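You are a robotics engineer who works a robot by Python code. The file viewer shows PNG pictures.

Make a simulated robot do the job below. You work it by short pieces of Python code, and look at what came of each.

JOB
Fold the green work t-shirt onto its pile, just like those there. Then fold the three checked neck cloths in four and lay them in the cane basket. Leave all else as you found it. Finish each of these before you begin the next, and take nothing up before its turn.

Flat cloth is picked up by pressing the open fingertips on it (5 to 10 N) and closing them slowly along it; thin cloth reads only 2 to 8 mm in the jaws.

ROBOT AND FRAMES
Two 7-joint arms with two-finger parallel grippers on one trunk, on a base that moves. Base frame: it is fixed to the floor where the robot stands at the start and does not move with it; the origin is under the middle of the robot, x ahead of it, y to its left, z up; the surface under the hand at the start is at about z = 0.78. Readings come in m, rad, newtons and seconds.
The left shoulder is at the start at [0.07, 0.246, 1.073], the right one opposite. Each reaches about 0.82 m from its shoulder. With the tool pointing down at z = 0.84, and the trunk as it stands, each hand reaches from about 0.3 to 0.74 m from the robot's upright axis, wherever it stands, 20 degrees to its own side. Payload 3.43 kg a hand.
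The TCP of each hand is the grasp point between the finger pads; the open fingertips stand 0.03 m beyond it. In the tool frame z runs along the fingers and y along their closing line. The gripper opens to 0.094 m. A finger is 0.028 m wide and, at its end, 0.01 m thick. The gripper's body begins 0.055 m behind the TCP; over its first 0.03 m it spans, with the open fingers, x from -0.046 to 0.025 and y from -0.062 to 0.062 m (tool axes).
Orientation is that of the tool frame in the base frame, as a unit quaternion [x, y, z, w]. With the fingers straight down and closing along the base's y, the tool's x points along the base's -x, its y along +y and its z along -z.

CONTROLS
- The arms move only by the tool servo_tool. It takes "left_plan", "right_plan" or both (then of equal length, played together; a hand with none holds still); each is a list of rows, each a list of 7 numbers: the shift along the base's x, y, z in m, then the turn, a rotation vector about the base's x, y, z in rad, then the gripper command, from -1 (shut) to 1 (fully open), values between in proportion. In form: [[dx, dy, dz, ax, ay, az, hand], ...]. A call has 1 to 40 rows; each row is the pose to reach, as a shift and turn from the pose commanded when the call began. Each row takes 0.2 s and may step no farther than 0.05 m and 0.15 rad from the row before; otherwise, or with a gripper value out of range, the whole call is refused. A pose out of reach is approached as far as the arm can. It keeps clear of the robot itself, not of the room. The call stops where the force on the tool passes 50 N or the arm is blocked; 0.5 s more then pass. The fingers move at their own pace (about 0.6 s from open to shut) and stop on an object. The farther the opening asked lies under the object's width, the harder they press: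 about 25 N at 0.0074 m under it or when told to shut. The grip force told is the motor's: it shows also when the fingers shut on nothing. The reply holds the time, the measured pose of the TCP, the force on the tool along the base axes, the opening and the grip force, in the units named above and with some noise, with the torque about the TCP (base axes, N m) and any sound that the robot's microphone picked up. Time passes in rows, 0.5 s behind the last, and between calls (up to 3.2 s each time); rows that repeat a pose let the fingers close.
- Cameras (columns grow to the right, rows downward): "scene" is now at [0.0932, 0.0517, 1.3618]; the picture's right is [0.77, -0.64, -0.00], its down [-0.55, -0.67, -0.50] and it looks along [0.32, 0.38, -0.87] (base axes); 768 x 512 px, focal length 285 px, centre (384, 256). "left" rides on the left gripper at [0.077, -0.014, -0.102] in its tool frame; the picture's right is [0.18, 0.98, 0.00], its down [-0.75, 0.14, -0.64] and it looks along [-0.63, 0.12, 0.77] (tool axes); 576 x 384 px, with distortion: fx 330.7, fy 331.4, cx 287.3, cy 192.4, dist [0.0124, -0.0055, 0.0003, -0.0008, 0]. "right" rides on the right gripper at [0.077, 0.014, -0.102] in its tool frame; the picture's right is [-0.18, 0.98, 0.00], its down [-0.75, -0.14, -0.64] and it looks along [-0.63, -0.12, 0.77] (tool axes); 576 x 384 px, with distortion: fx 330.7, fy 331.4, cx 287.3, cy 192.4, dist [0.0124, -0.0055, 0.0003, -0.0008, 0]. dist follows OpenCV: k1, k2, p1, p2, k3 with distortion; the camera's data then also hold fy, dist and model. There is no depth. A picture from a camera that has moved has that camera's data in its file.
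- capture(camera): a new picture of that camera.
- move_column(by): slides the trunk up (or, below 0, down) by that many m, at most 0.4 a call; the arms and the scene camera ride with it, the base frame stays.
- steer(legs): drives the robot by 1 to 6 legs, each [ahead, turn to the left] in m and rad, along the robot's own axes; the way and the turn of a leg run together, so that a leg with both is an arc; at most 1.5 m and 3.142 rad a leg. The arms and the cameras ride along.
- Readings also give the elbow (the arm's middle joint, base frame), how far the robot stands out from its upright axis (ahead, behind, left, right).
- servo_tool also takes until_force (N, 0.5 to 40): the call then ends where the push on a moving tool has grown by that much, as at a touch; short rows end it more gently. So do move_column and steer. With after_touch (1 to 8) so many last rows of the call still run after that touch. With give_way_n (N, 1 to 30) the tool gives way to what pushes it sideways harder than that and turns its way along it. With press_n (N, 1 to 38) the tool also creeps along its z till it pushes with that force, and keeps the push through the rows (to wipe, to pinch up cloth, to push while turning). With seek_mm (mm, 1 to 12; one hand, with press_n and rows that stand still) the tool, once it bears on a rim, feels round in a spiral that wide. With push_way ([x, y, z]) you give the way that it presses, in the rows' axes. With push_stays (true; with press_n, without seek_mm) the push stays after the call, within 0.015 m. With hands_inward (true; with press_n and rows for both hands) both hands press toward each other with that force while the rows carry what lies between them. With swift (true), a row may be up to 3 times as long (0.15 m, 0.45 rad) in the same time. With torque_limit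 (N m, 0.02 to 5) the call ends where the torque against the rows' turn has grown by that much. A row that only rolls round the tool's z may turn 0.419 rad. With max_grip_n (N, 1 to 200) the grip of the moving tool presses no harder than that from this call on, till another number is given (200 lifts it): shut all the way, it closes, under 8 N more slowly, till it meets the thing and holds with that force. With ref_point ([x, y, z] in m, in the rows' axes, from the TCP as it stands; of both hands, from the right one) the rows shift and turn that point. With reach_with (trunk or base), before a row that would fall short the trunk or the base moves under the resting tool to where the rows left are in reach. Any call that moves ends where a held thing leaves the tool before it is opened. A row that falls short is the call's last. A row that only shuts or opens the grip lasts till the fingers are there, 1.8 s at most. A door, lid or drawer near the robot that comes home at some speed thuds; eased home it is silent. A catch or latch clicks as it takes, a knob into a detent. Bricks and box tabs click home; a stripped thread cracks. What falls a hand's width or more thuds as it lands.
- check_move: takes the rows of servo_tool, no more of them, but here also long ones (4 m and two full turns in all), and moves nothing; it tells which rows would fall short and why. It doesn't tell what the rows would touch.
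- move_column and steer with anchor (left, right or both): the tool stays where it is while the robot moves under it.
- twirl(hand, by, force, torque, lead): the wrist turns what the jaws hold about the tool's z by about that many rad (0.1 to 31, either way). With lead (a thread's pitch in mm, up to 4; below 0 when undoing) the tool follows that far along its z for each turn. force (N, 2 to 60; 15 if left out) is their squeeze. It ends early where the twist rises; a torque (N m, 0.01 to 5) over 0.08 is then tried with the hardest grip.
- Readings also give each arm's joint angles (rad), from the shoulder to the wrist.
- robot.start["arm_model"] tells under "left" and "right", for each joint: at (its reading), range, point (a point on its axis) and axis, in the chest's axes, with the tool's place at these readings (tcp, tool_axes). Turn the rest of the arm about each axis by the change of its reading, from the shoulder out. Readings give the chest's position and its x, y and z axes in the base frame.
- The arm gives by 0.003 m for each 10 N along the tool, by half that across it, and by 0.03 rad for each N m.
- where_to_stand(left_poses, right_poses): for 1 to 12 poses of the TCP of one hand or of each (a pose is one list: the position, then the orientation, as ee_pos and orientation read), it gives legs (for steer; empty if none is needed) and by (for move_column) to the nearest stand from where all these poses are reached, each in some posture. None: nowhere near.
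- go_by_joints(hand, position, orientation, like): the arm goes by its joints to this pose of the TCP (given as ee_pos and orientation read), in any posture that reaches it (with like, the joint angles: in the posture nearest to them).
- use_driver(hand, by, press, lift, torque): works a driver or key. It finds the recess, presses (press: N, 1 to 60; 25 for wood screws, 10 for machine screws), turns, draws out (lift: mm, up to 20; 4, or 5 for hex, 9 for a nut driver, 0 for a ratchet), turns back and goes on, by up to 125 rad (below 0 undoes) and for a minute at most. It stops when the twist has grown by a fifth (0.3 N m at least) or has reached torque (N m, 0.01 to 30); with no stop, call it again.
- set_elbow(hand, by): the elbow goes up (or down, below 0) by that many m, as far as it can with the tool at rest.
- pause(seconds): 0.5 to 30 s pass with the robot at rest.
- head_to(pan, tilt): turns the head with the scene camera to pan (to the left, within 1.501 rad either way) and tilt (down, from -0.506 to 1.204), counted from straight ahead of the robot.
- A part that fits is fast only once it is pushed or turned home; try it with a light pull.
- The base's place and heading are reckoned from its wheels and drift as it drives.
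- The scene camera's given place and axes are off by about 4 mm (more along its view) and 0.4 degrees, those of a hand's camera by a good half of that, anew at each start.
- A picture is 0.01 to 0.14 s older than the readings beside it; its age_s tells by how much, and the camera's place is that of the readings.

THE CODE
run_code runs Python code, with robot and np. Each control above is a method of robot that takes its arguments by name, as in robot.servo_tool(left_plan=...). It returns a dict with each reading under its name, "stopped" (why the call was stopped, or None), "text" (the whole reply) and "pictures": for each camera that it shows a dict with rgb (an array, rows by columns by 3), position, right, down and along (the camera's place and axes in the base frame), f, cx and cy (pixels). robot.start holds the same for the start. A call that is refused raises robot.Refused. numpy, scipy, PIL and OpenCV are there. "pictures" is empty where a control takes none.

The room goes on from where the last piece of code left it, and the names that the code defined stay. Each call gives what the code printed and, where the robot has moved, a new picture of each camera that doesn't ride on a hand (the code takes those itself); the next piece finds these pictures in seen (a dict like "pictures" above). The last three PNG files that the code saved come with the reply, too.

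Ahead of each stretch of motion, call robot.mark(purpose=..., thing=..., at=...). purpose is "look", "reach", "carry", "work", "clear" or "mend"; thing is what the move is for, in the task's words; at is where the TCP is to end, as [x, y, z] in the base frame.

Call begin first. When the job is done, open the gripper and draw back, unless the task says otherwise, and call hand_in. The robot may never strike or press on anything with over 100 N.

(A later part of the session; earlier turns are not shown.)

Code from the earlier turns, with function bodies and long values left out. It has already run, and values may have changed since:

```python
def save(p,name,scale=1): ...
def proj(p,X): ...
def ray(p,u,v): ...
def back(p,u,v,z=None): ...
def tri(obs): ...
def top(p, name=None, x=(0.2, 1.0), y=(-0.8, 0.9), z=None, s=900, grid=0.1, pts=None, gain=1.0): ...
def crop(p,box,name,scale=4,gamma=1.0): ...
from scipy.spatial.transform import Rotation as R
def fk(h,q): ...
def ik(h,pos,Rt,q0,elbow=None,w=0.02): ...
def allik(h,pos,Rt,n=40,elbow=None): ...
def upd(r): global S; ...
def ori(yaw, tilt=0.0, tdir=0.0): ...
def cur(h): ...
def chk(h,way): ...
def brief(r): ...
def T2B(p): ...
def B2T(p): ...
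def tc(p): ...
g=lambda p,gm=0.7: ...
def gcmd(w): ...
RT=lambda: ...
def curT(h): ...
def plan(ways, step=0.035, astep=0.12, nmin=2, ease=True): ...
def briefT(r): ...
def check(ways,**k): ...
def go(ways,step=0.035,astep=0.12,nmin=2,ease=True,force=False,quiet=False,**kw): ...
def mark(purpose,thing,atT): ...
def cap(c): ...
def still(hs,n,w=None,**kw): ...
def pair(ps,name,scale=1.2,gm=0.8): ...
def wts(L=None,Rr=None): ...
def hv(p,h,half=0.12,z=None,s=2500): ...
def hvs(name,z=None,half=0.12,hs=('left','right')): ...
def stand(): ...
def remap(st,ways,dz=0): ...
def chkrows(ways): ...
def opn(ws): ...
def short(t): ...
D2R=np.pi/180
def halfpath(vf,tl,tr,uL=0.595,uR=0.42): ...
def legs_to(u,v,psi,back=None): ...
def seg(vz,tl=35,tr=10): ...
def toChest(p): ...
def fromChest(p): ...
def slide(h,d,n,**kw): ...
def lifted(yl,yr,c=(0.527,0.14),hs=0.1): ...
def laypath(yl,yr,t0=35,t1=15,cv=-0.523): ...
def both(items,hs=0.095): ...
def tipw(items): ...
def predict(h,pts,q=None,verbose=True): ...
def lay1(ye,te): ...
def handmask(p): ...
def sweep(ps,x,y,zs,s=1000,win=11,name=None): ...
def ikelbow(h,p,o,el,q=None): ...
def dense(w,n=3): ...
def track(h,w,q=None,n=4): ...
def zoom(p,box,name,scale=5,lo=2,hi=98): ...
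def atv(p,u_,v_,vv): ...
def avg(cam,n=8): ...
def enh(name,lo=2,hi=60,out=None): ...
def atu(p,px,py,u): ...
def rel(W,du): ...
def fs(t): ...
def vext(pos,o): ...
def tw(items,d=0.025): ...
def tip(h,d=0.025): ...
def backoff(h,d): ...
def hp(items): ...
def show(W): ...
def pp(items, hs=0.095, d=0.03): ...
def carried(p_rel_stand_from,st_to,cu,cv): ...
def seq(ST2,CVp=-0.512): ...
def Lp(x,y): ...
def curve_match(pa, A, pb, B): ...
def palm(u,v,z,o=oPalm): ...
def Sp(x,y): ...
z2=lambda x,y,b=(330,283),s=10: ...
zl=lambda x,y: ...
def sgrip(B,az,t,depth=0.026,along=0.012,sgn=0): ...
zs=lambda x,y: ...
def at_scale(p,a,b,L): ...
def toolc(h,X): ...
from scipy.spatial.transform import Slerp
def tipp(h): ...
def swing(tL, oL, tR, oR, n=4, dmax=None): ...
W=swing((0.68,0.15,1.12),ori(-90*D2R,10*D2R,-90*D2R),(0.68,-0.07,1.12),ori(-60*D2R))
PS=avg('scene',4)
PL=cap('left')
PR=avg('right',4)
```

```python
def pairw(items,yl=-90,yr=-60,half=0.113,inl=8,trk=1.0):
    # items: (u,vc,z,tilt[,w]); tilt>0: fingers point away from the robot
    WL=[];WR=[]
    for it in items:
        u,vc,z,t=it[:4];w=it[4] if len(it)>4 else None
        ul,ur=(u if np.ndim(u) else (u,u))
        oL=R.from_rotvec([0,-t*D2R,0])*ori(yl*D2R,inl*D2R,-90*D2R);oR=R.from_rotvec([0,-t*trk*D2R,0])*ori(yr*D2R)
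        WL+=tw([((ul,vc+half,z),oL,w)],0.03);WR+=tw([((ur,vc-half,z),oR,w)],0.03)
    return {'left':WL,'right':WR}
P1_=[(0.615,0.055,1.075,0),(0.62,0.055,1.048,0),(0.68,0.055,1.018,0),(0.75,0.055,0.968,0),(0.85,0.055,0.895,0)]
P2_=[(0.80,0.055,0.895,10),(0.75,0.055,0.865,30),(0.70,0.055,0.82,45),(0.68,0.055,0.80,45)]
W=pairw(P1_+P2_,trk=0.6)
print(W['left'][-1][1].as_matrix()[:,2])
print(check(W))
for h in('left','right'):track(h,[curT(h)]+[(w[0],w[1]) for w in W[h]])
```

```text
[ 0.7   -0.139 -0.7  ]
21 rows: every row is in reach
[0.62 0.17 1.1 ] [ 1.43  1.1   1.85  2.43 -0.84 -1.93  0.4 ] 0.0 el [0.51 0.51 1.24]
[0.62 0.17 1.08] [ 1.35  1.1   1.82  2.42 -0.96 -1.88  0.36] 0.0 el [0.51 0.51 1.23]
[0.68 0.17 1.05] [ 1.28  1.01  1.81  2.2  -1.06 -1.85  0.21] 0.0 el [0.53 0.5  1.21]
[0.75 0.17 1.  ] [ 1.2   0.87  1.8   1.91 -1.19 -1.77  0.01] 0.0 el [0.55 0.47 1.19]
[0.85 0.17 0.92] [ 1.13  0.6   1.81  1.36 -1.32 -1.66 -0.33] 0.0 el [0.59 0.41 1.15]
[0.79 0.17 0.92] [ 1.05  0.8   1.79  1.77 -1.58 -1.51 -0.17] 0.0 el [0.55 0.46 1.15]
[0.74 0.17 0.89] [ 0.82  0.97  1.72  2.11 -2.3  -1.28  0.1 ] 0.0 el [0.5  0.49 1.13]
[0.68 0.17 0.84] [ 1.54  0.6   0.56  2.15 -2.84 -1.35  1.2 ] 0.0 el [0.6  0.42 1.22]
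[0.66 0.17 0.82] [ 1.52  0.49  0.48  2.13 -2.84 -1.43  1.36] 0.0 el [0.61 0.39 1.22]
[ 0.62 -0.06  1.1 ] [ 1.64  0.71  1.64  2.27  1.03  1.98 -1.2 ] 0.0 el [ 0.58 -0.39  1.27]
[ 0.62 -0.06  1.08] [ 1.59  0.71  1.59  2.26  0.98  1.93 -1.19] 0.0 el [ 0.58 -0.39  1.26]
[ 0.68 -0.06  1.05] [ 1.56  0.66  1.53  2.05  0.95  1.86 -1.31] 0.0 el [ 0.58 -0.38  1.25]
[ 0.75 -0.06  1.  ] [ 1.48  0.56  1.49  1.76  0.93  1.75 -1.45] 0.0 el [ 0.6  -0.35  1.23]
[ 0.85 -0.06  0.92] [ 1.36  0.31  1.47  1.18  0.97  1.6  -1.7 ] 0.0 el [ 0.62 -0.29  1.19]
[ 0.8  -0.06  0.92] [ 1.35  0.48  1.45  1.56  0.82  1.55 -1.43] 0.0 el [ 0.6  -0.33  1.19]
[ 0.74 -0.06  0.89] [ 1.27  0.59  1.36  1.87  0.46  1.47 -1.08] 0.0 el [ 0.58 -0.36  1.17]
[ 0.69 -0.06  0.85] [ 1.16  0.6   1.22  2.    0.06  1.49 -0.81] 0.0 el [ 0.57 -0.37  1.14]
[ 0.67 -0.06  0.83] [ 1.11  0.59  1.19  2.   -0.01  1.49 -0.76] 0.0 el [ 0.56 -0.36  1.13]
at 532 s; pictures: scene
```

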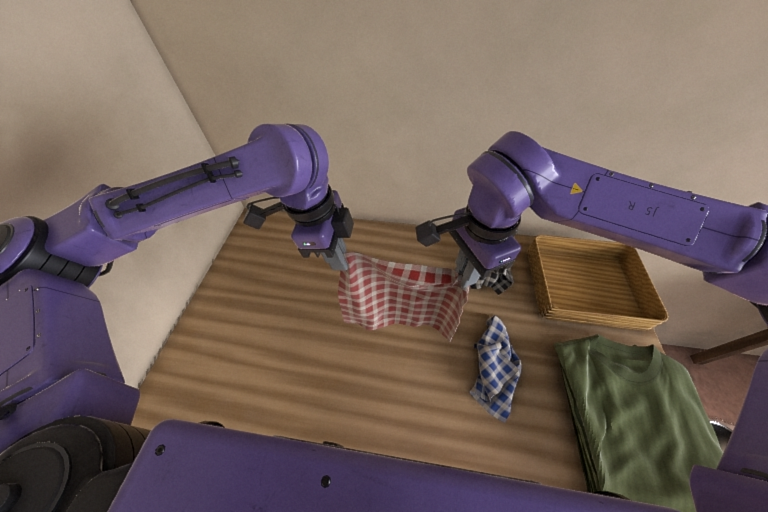

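```python
W=pairw(P1_)
mark('work','red checked neck cloth',W['left'][-1][0])
go(W,step=0.018)
PS=avg('scene',4);PL=cap('left');PR=cap('right')
zoom(PS,(300,240,490,390),'b.png',6,0.5,99.9);pair([PL,PR],'a.png',1.5,1.0)
top(PS,'c.png',x=(0.55,0.95),y=(-0.2,0.3),z=0.783,s=2200,grid=0.05)
```

```text
t 537.1 stopped None
  left [0.8493, 0.1722, 0.9242] yaw -90 z [-0.0, -0.14, -0.99] F [0.6, -0.3, 0.0] w 0.0063 gf 22.4 q [1.12, 0.6, 1.82, 1.36, -1.32, -1.65, -0.34] el [0.59, 0.41, 1.15]
  right [0.8491, -0.0578, 0.9243] yaw -60 z [-0.0, 0.0, -1.0] F [-0.5, 0.4, 0.2] w 0.0107 gf 9.5 q [1.35, 0.32, 1.48, 1.18, 0.96, 1.6, -1.7] el [0.62, -0.29, 1.19]
  base [0.277, 0.027] -0.021 chestz 1.2584 out [0.63, 0.27, 0.46, 0.38]
  > left joints allow a turn about the tool's z of: [2.618, -3.316]
  > right joints allow a turn about the tool's z of: [5.411, -1.396]
at 537 s; pictures: scene, b.png, a.png, c.png
```

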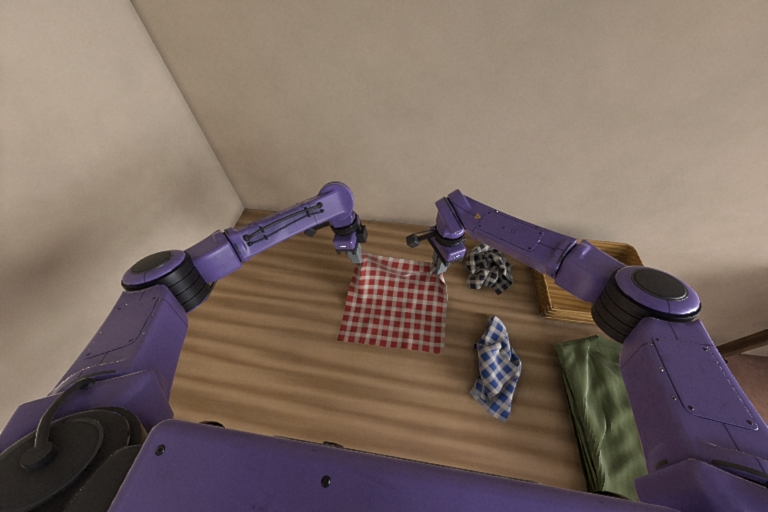

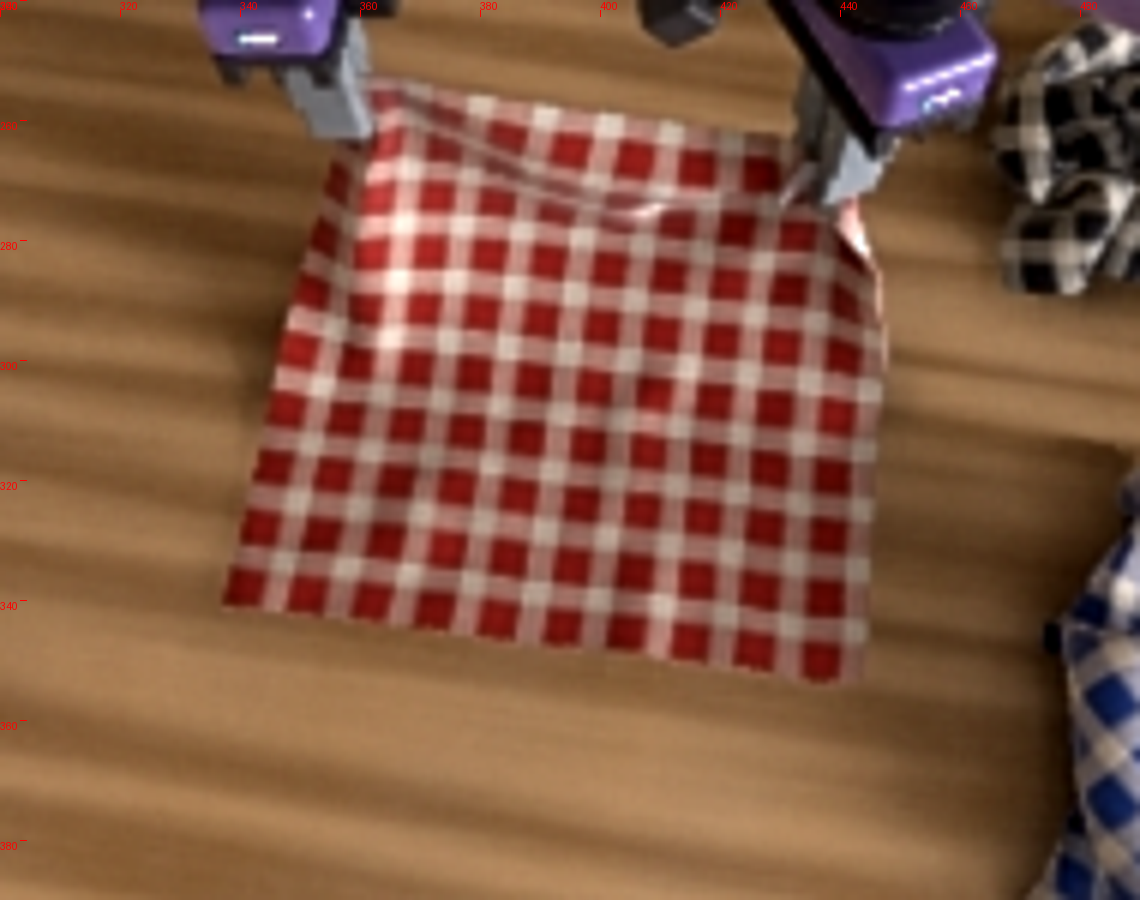

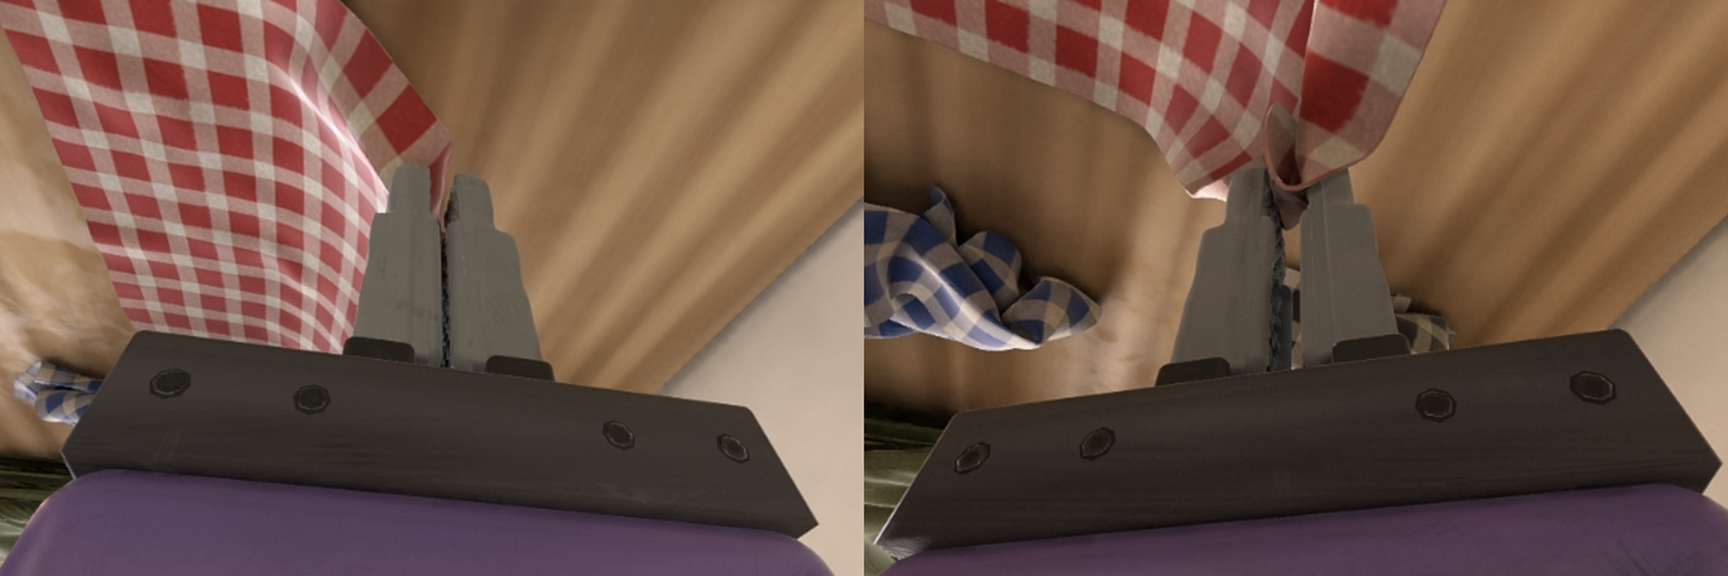

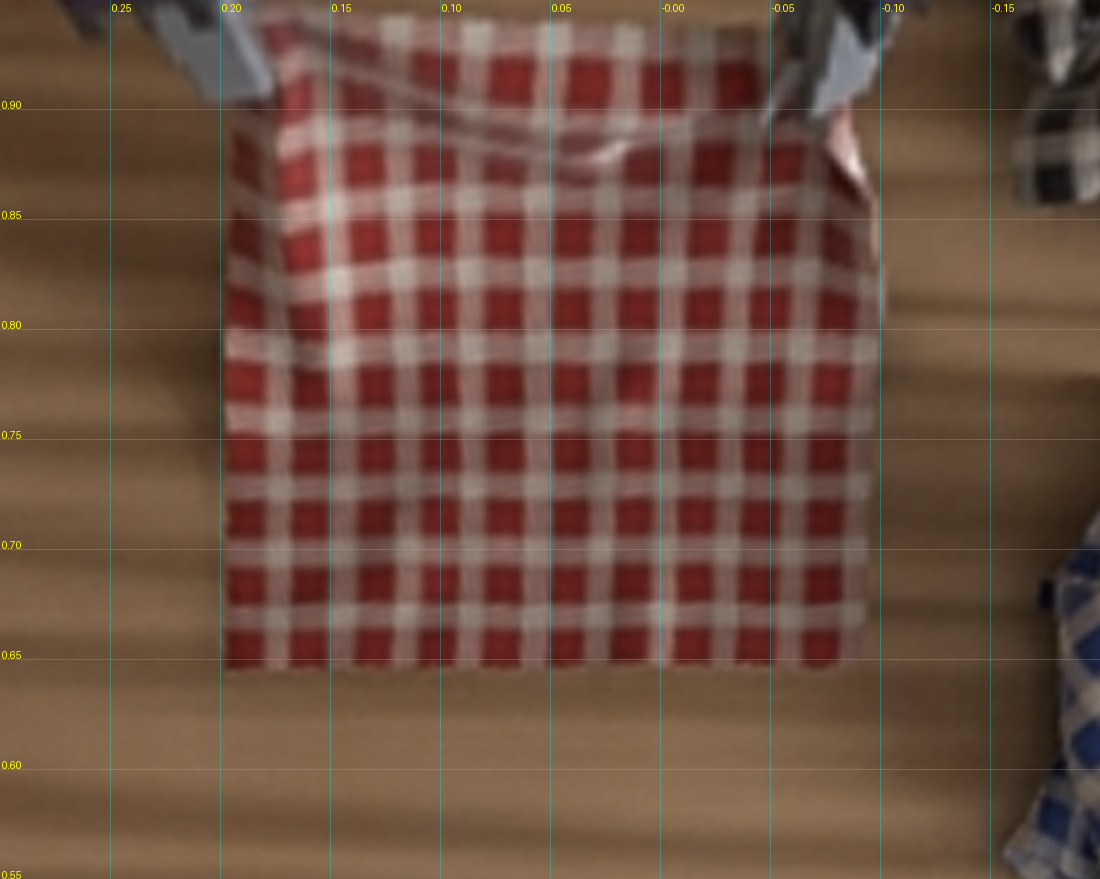

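```python
for px in((22/1.5,100/1.5),(125/1.5,320/1.5)):print('hem L',back(PL,*px,0.783).round(3))
print('side R',back(PR,(870-864)/1.5,22/1.5,0.783).round(3),back(PR,(1050-864)/1.5,88/1.5,0.783).round(3))
print('top5',atu(PS,401.7,261.2,0.86).round(3))
def pw(items):
    # (uL,vL,uR,vR,z,tiltL,inL,tiltR,yawR[,w])
    WL=[];WR=[]
    for it in items:
        uL,vL,uR,vR,z,tL,iL,tR,yR=it[:9];w=it[9] if len(it)>9 else None
        WL+=tw([((uL,vL,z),R.from_rotvec([0,-tL*D2R,0])*ori(-90*D2R,iL*D2R,-90*D2R),w)],0.03)
        WR+=tw([((uR,vR,z),R.from_rotvec([0,-tR*D2R,0])*ori(yR*D2R),w)],0.03)
    return {'left':WL,'right':WR}
P2_=[(0.80,0.177,0.80,-0.055,0.893,12,8,8,-55),(0.755,0.181,0.758,-0.055,0.872,28,8,16,-48),(0.716,0.182,0.721,-0.056,0.838,40,8,20,-43),(0.692,0.182,0.698,-0.056,0.812,45,8,20,-40)]
W=pw(P2_);print(check(W))
mark('work','red checked neck cloth',W['left'][-1][0])
go(W,step=0.018,astep=0.08)
PS=avg('scene',4);PL=cap('left');PR=cap('right')
zoom(PS,(300,260,490,410),'b.png',6,0.5,99.9);pair([PL,PR],'a.png',1.5,1.0)
```

```text
hem L [0.65  0.105 0.783]
hem L [ 0.652 -0.075  0.783]
side R [ 0.664 -0.093  0.783] [ 0.74  -0.096  0.783]
top5 [0.86  0.046 0.886]
9 rows: every row is in reach
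t 543.4 stopped None
  left [0.6717, 0.1861, 0.8329] yaw -96 z [0.7, -0.14, -0.7] F [1.1, -3.7, -0.3] w 0.0063 gf 22.5 q [1.77, -0.16, 0.11, 2.15, -0.34, 1.39, -1.91] el [0.64, 0.22, 1.28]
  right [0.6877, -0.0555, 0.8403] yaw -42 z [0.34, -0.0, -0.94] F [0.4, 1.1, -0.5] w 0.0107 gf 8.7 q [1.22, 0.57, 1.2, 1.94, 0.28, 1.4, -1.19] el [0.58, -0.36, 1.15]
  base [0.277, 0.027] -0.021 chestz 1.2586 out [0.44, 0.27, 0.31, 0.45]
  > left joints allow a turn about the tool's z of: [0.524, -6.283]
  > right joints allow a turn about the tool's z of: [5.411, -3.142]
at 544 s; pictures: scene, b.png, a.png
```

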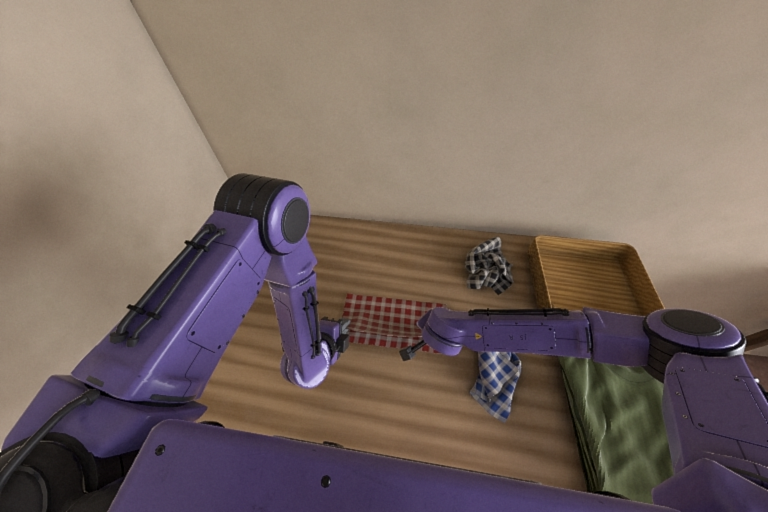

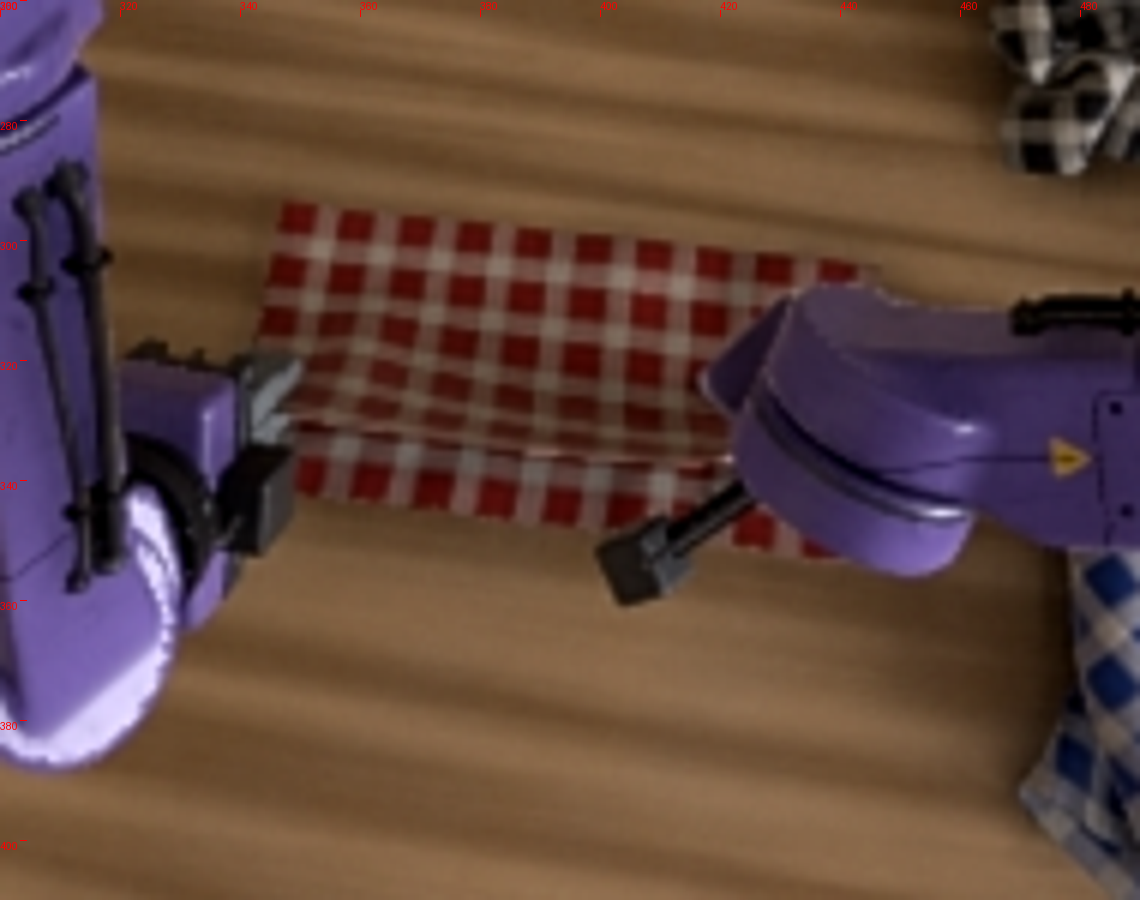

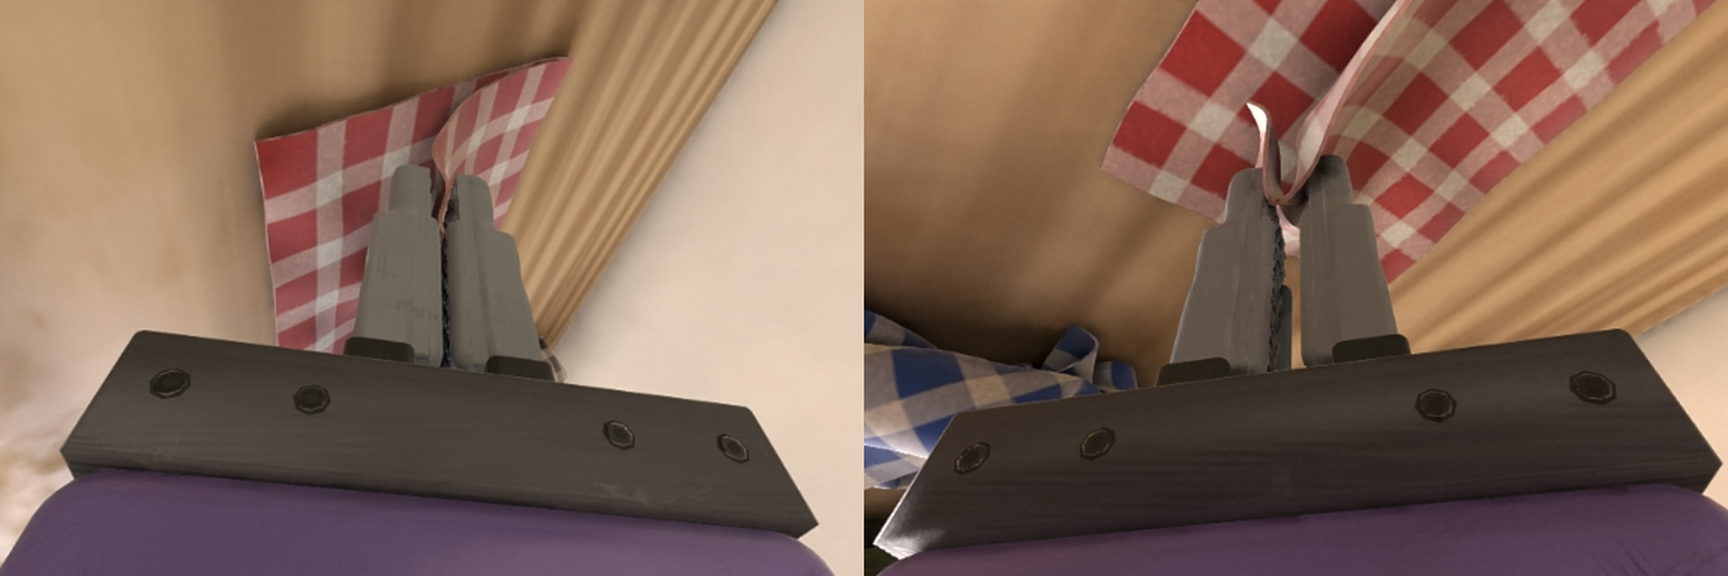

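```python
print('C',back(PL,255/1.5,141/1.5,0.784).round(4),'D',back(PR,(1102-864)/1.5,169/1.5,0.784).round(4))
print('foldL',back(PL,572/1.5,59/1.5,0.79).round(4),'foldR',back(PR,(1700-864)/1.5,20/1.5,0.79).round(4),back(PR,(1420-864)/1.5,255/1.5,0.79).round(4))
print(tipp('left').round(4),tipp('right').round(4))
top(PS,'c.png',x=(0.6,0.85),y=(-0.15,0.25),z=0.79,s=2800,grid=0.05)
zoom(PL,(160,20,400,240),'a.png',4.5,0.5,99.5);zoom(PR,(140,0,440,220),'b.png',3.8,0.5,99.5)
```

```text
C [0.651 0.202 0.784] D [ 0.655 -0.089  0.784]
foldL [0.787 0.202 0.79 ] foldR [0.792 0.062 0.79 ] [ 0.794 -0.063  0.79 ]
[0.693 0.182 0.812] [ 0.698 -0.056  0.812]
at 544 s; pictures: c.png, a.png, b.png
```

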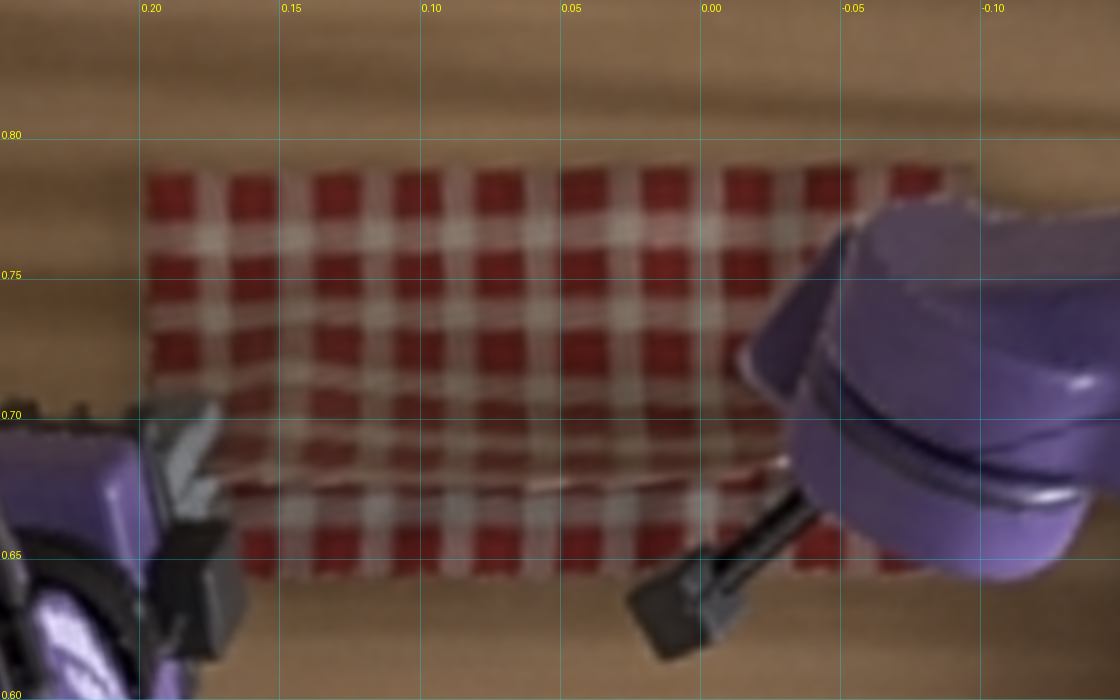

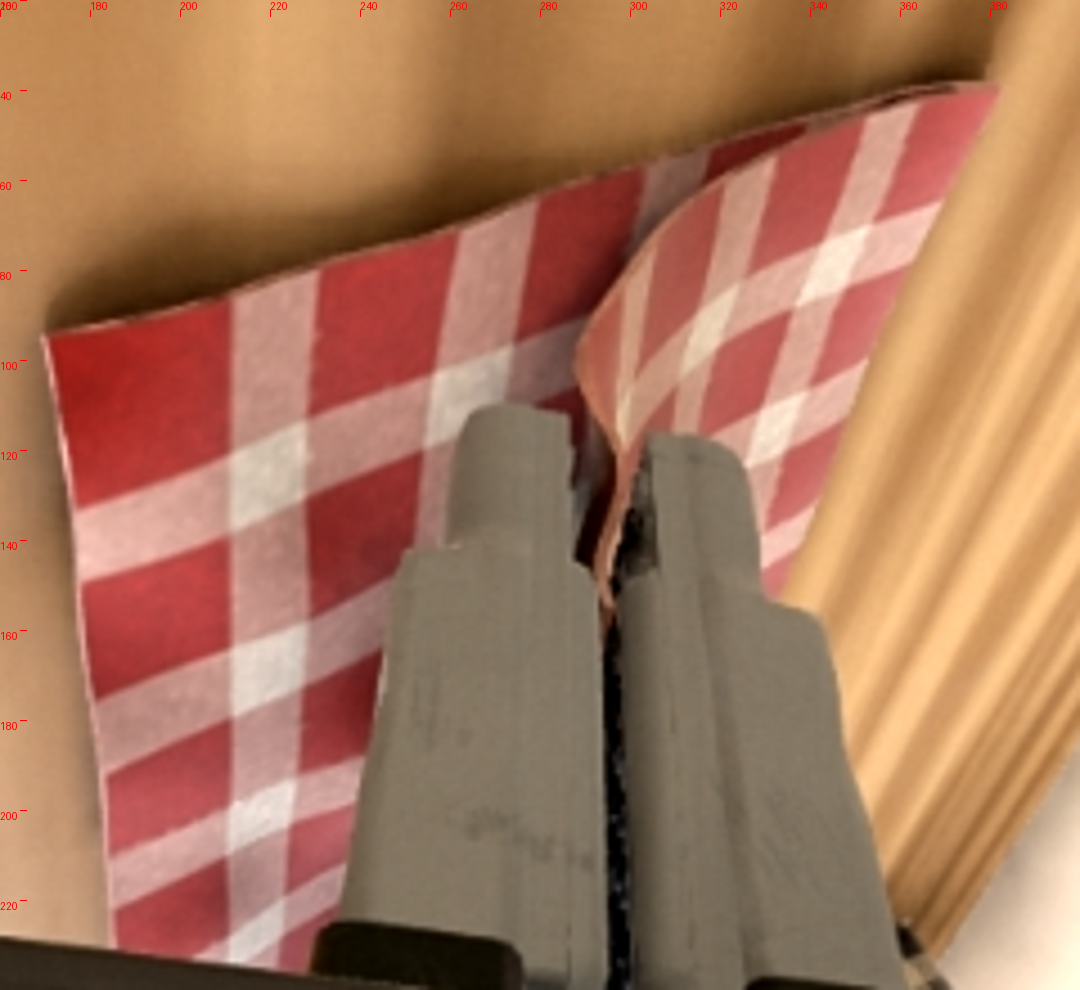

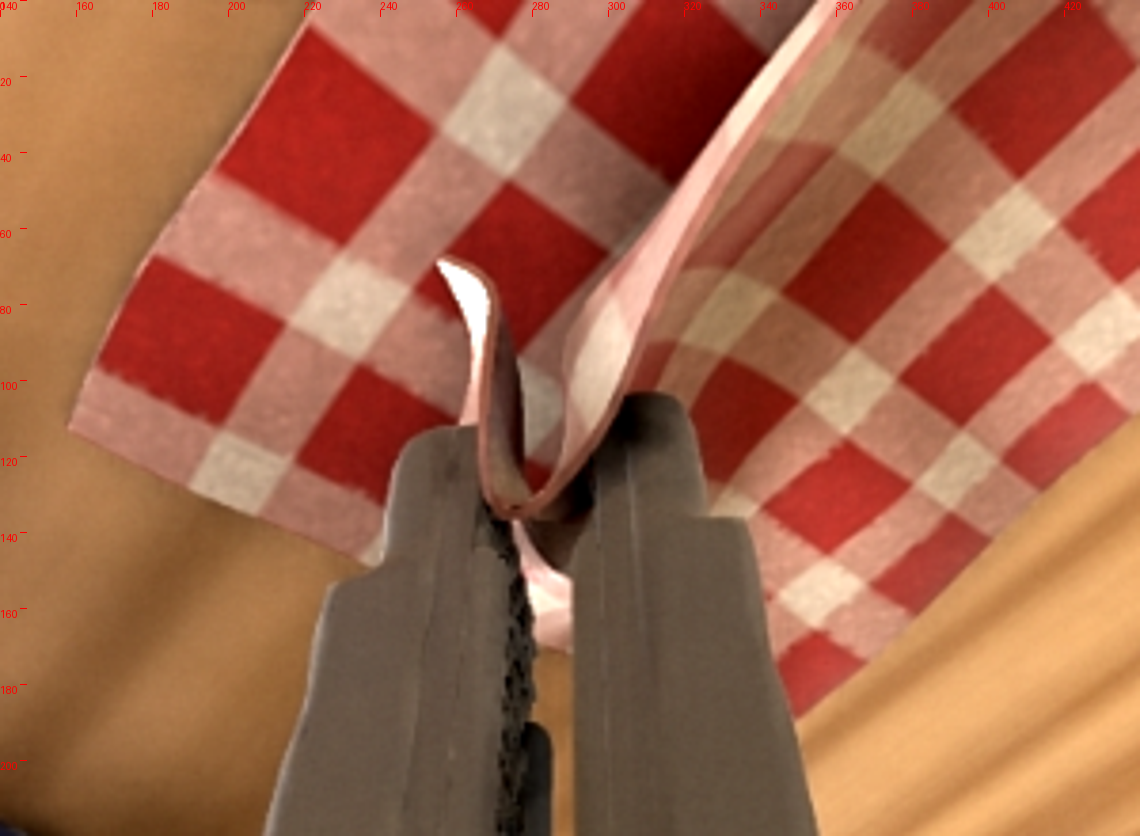

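```python
W=pw([(0.682,0.183,0.689,-0.054,0.799,45,8,20,-40)])
go(W,step=0.008,quiet=True)
oL=curT('left')[1];oR=curT('right')[1]
mark('clear','red checked neck cloth',(0.62,0.21,0.93))
opn({'left':0.02,'right':0.028})
W={'left':[(backoff('left',0.045),oL,0.02),((0.63,0.215,0.90),oL,0.04)],'right':[(tuple(curT('right')[0]+[-0.004,0,0.04]),oR,0.03),((0.69,-0.08,0.93),ori(-40*D2R,10*D2R,0),0.04)]}
go(W,step=0.02)
PS=avg('scene',4);PL=cap('left');PR=cap('right')
zoom(PS,(300,260,490,410),'b.png',6,0.5,99.9);pair([PL,PR],'a.png',1.5,1.0)
```

```text
t 548.8 stopped None
  left [0.6298, 0.2149, 0.9002] yaw -96 z [0.7, -0.14, -0.7] F [1.0, -3.6, -0.3] w 0.0385 gf 0.1 q [1.97, -0.13, 0.08, 2.46, -0.44, 1.52, -1.91] el [0.63, 0.23, 1.34]
  right [0.6902, -0.0792, 0.9302] yaw -40 z [0.17, 0.01, -0.99] F [-0.2, 1.0, -0.8] w 0.0396 gf 0.1 q [1.41, 0.71, 1.31, 2.06, 0.66, 1.52, -1.45] el [0.57, -0.39, 1.21]
  base [0.277, 0.027] -0.021 chestz 1.2579 out [0.46, 0.27, 0.31, 0.48]
  > left joints allow a turn about the tool's z of: [0.524, -6.283]
  > right joints allow a turn about the tool's z of: [5.76, -1.92]
at 549 s; pictures: scene, b.png, a.png
```

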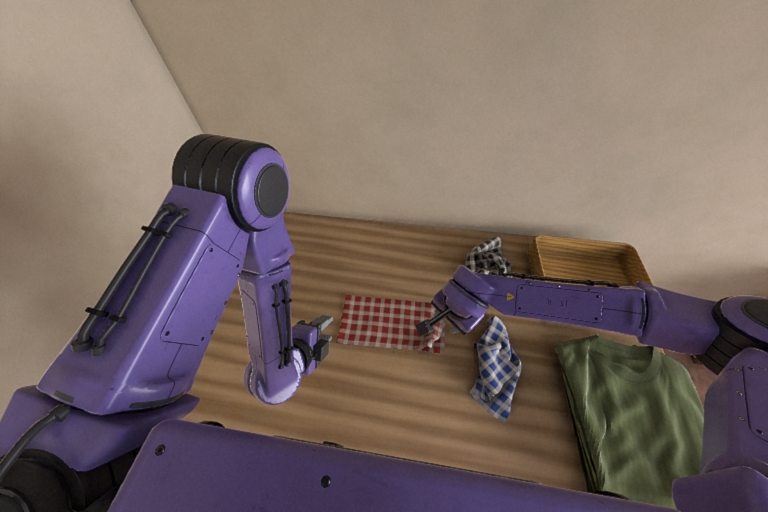

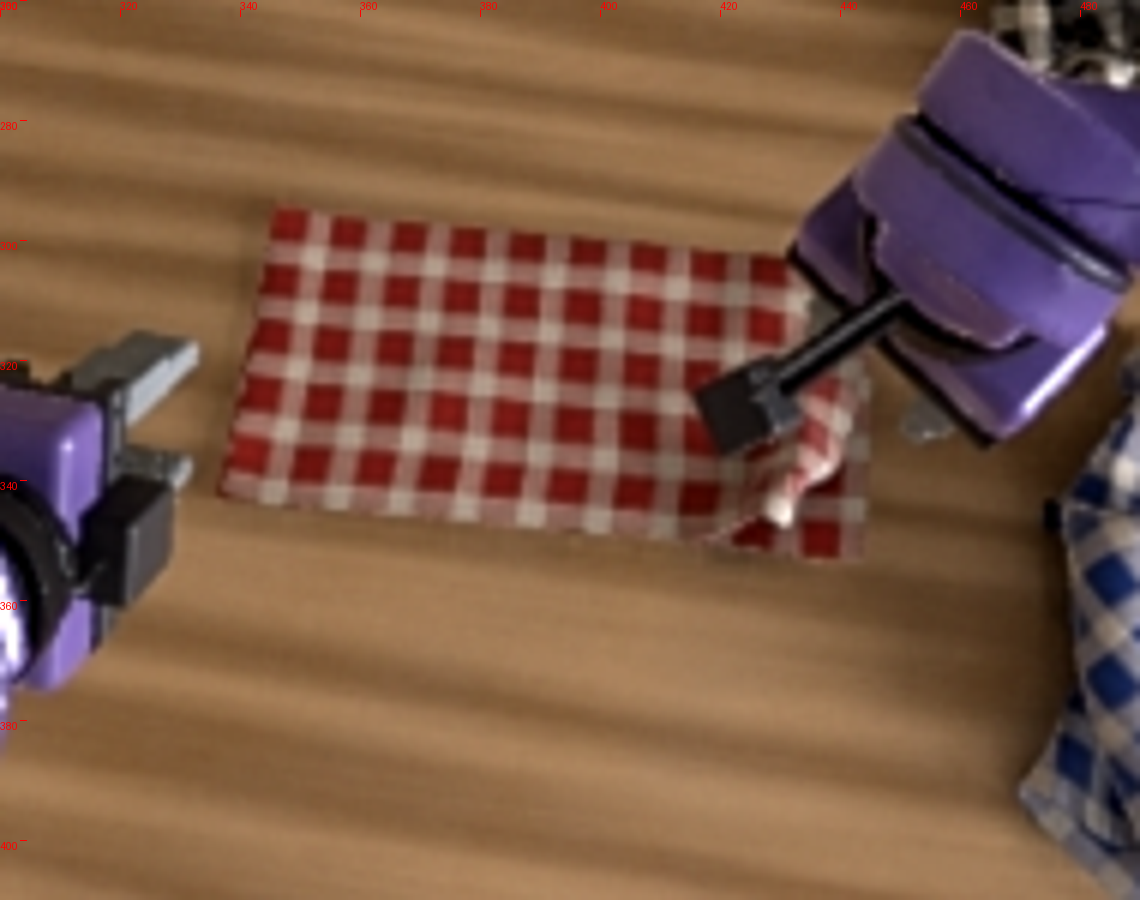

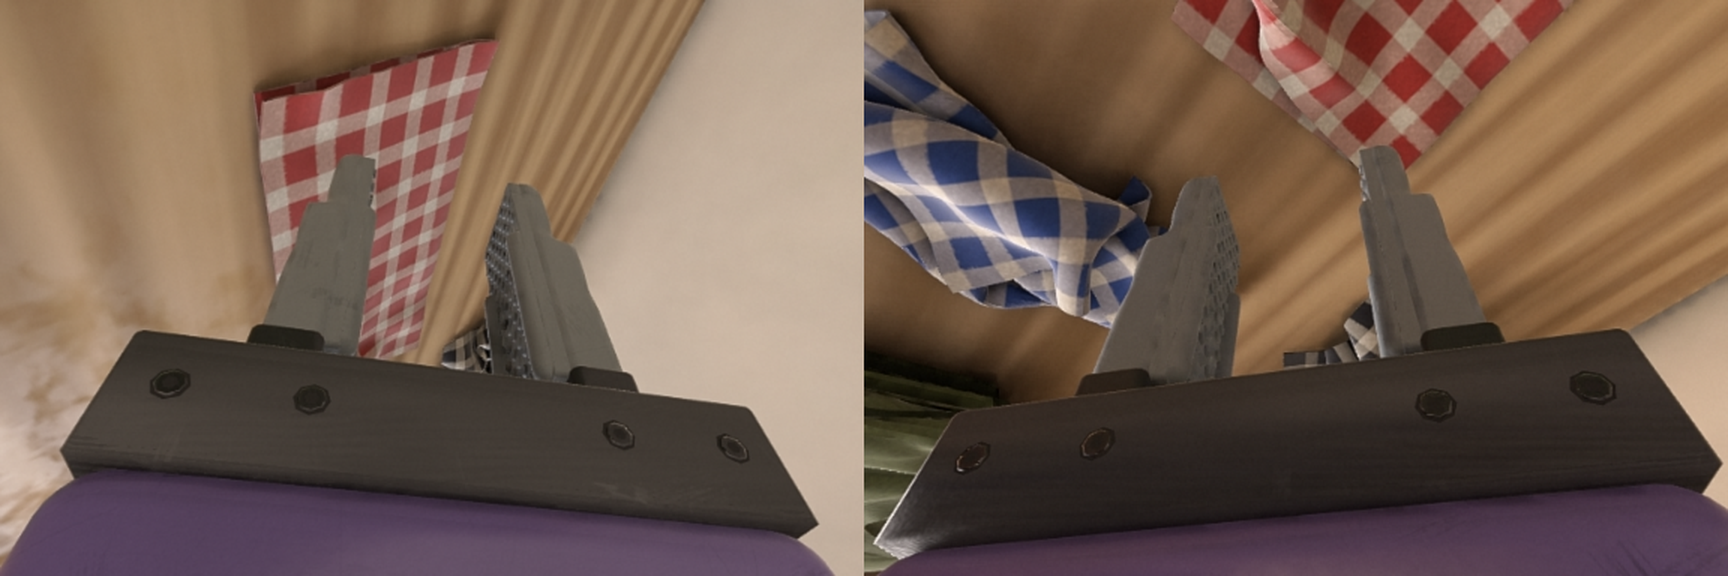

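```python
PS=avg('scene',6);PR=avg('right',4)
top(PS,'c.png',x=(0.6,0.85),y=(-0.15,0.25),z=0.786,s=2800,grid=0.05)
zoom(PR,(190,0,440,130),'b.png',4.5,0.5,99.5)
zoom(PS,(405,315,455,360),'a.png',18,0.5,99.9)
```

```text
at 549 s; pictures: c.png, b.png, a.png
```

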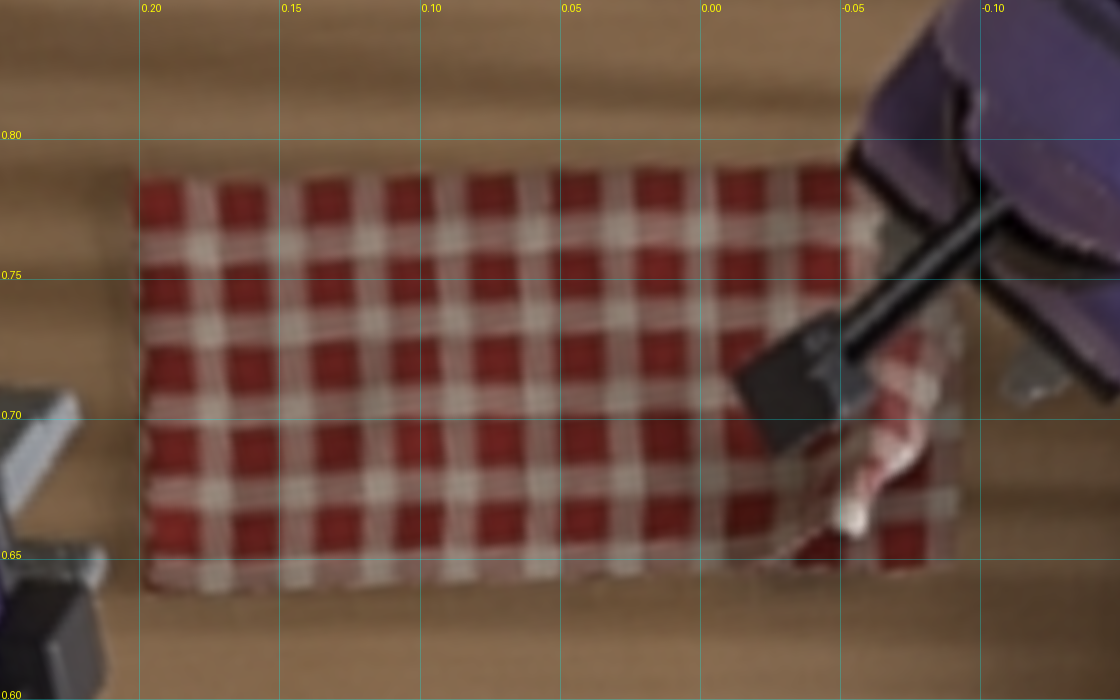

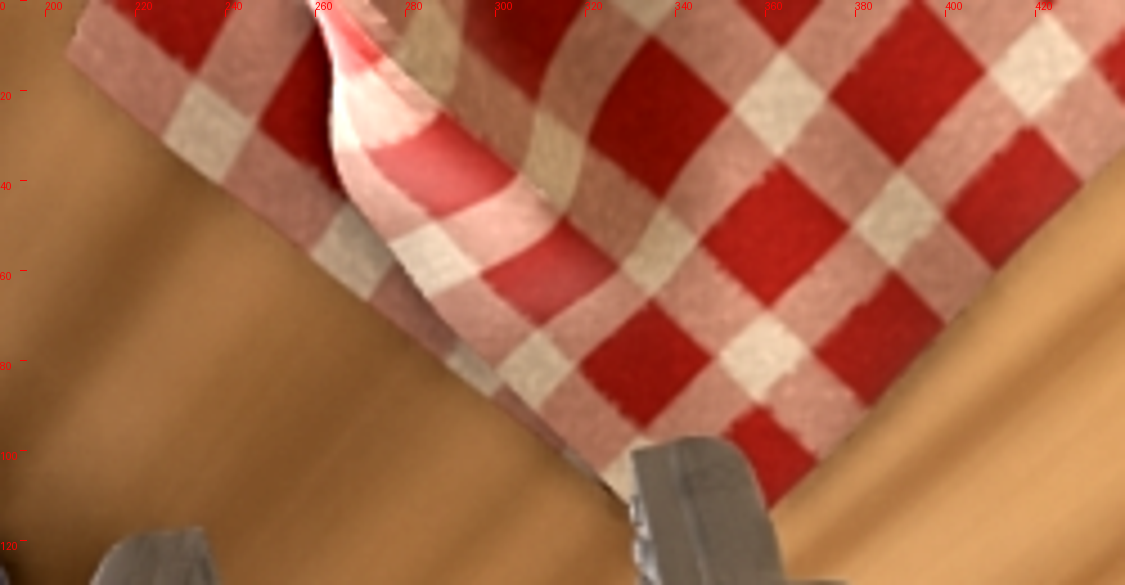

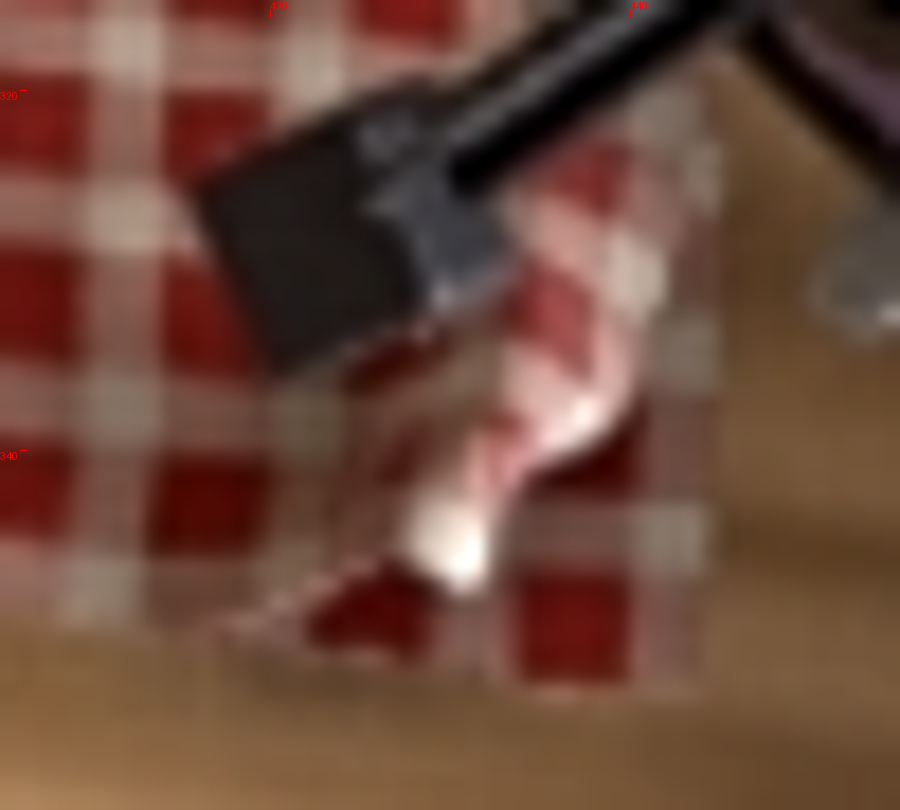

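```python
o=ori(-20*D2R)
mark('work','red checked neck cloth',(0.66,-0.075,0.822))
W={'right':[((0.685,-0.012,0.875),o,0.008),((0.678,-0.015,0.834),o,0.008),((0.670,-0.04,0.828),o,0.008),((0.662,-0.068,0.826),o,0.008)]}
go(W,step=0.014,quiet=True)
P1=cap('right')
go({'right':[((0.661,-0.070,0.815),o,0.008)]},step=0.005,until_force=4)
P2=cap('right');pair([P1,P2],'a.png',1.5,1.0)
```

```text
t 554.9 stopped None
  left [0.6298, 0.2149, 0.9002] yaw -96 z [0.7, -0.14, -0.7] F [1.0, -3.6, -0.2] w 0.0385 gf 0.0 q [1.97, -0.13, 0.08, 2.45, -0.44, 1.52, -1.91] el [0.63, 0.23, 1.34]
  right [0.6608, -0.0697, 0.8144] yaw -20 z [-0.0, -0.0, -1.0] F [0.0, 0.0, 1.5] w 0.0089 gf 0.1 q [1.23, 0.56, 1.2, 1.8, 0.75, 1.33, -1.78] el [0.58, -0.36, 1.16]
  base [0.277, 0.027] -0.021 chestz 1.2583 out [0.45, 0.27, 0.31, 0.45]
  > right joints allow a turn about the tool's z of: [5.934, -1.571]
at 555 s; pictures: scene, a.png
```

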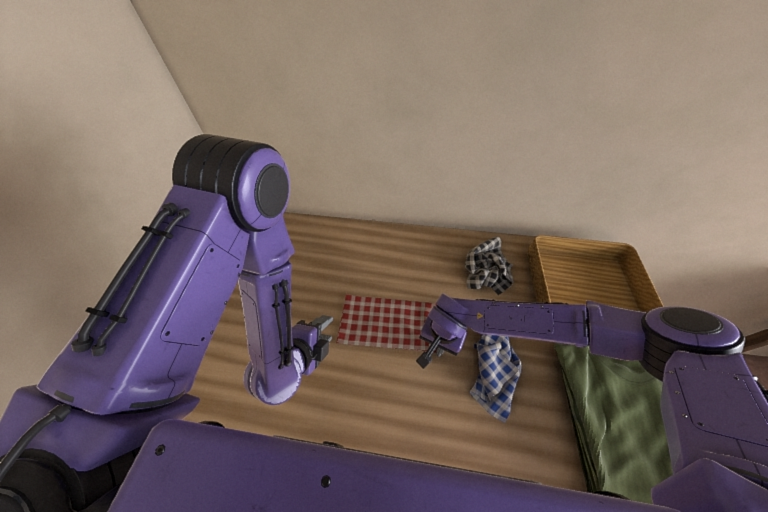

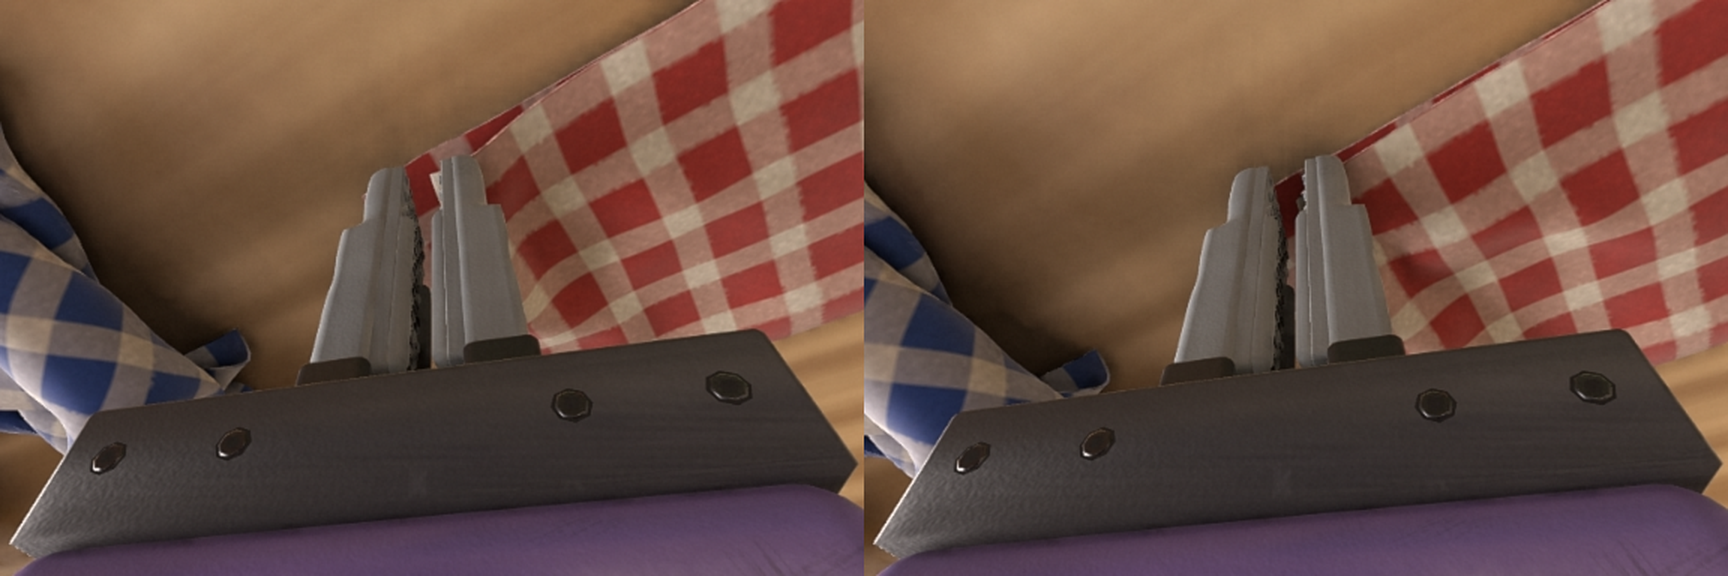

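```python
o=ori(1*D2R)
mark('reach','red checked neck cloth',(0.717,0.055,0.813))
go({'right':[((0.665,-0.066,0.85),ori(-18*D2R),0.012),((0.705,0.04,0.925),o,0.06)]},step=0.03,quiet=True)
PS=avg('scene',4);PR=avg('right',4)
crop(PR,(0,0,576,384),'a.png',2)
top(PS,'c.png',x=(0.6,0.85),y=(-0.15,0.25),z=0.786,s=2800,grid=0.05)
top(PR,'b.png',x=(0.6,0.85),y=(-0.15,0.25),z=0.786,s=2800,grid=0.05)
```

```text
at 557 s; pictures: scene, a.png, c.png, b.png
```

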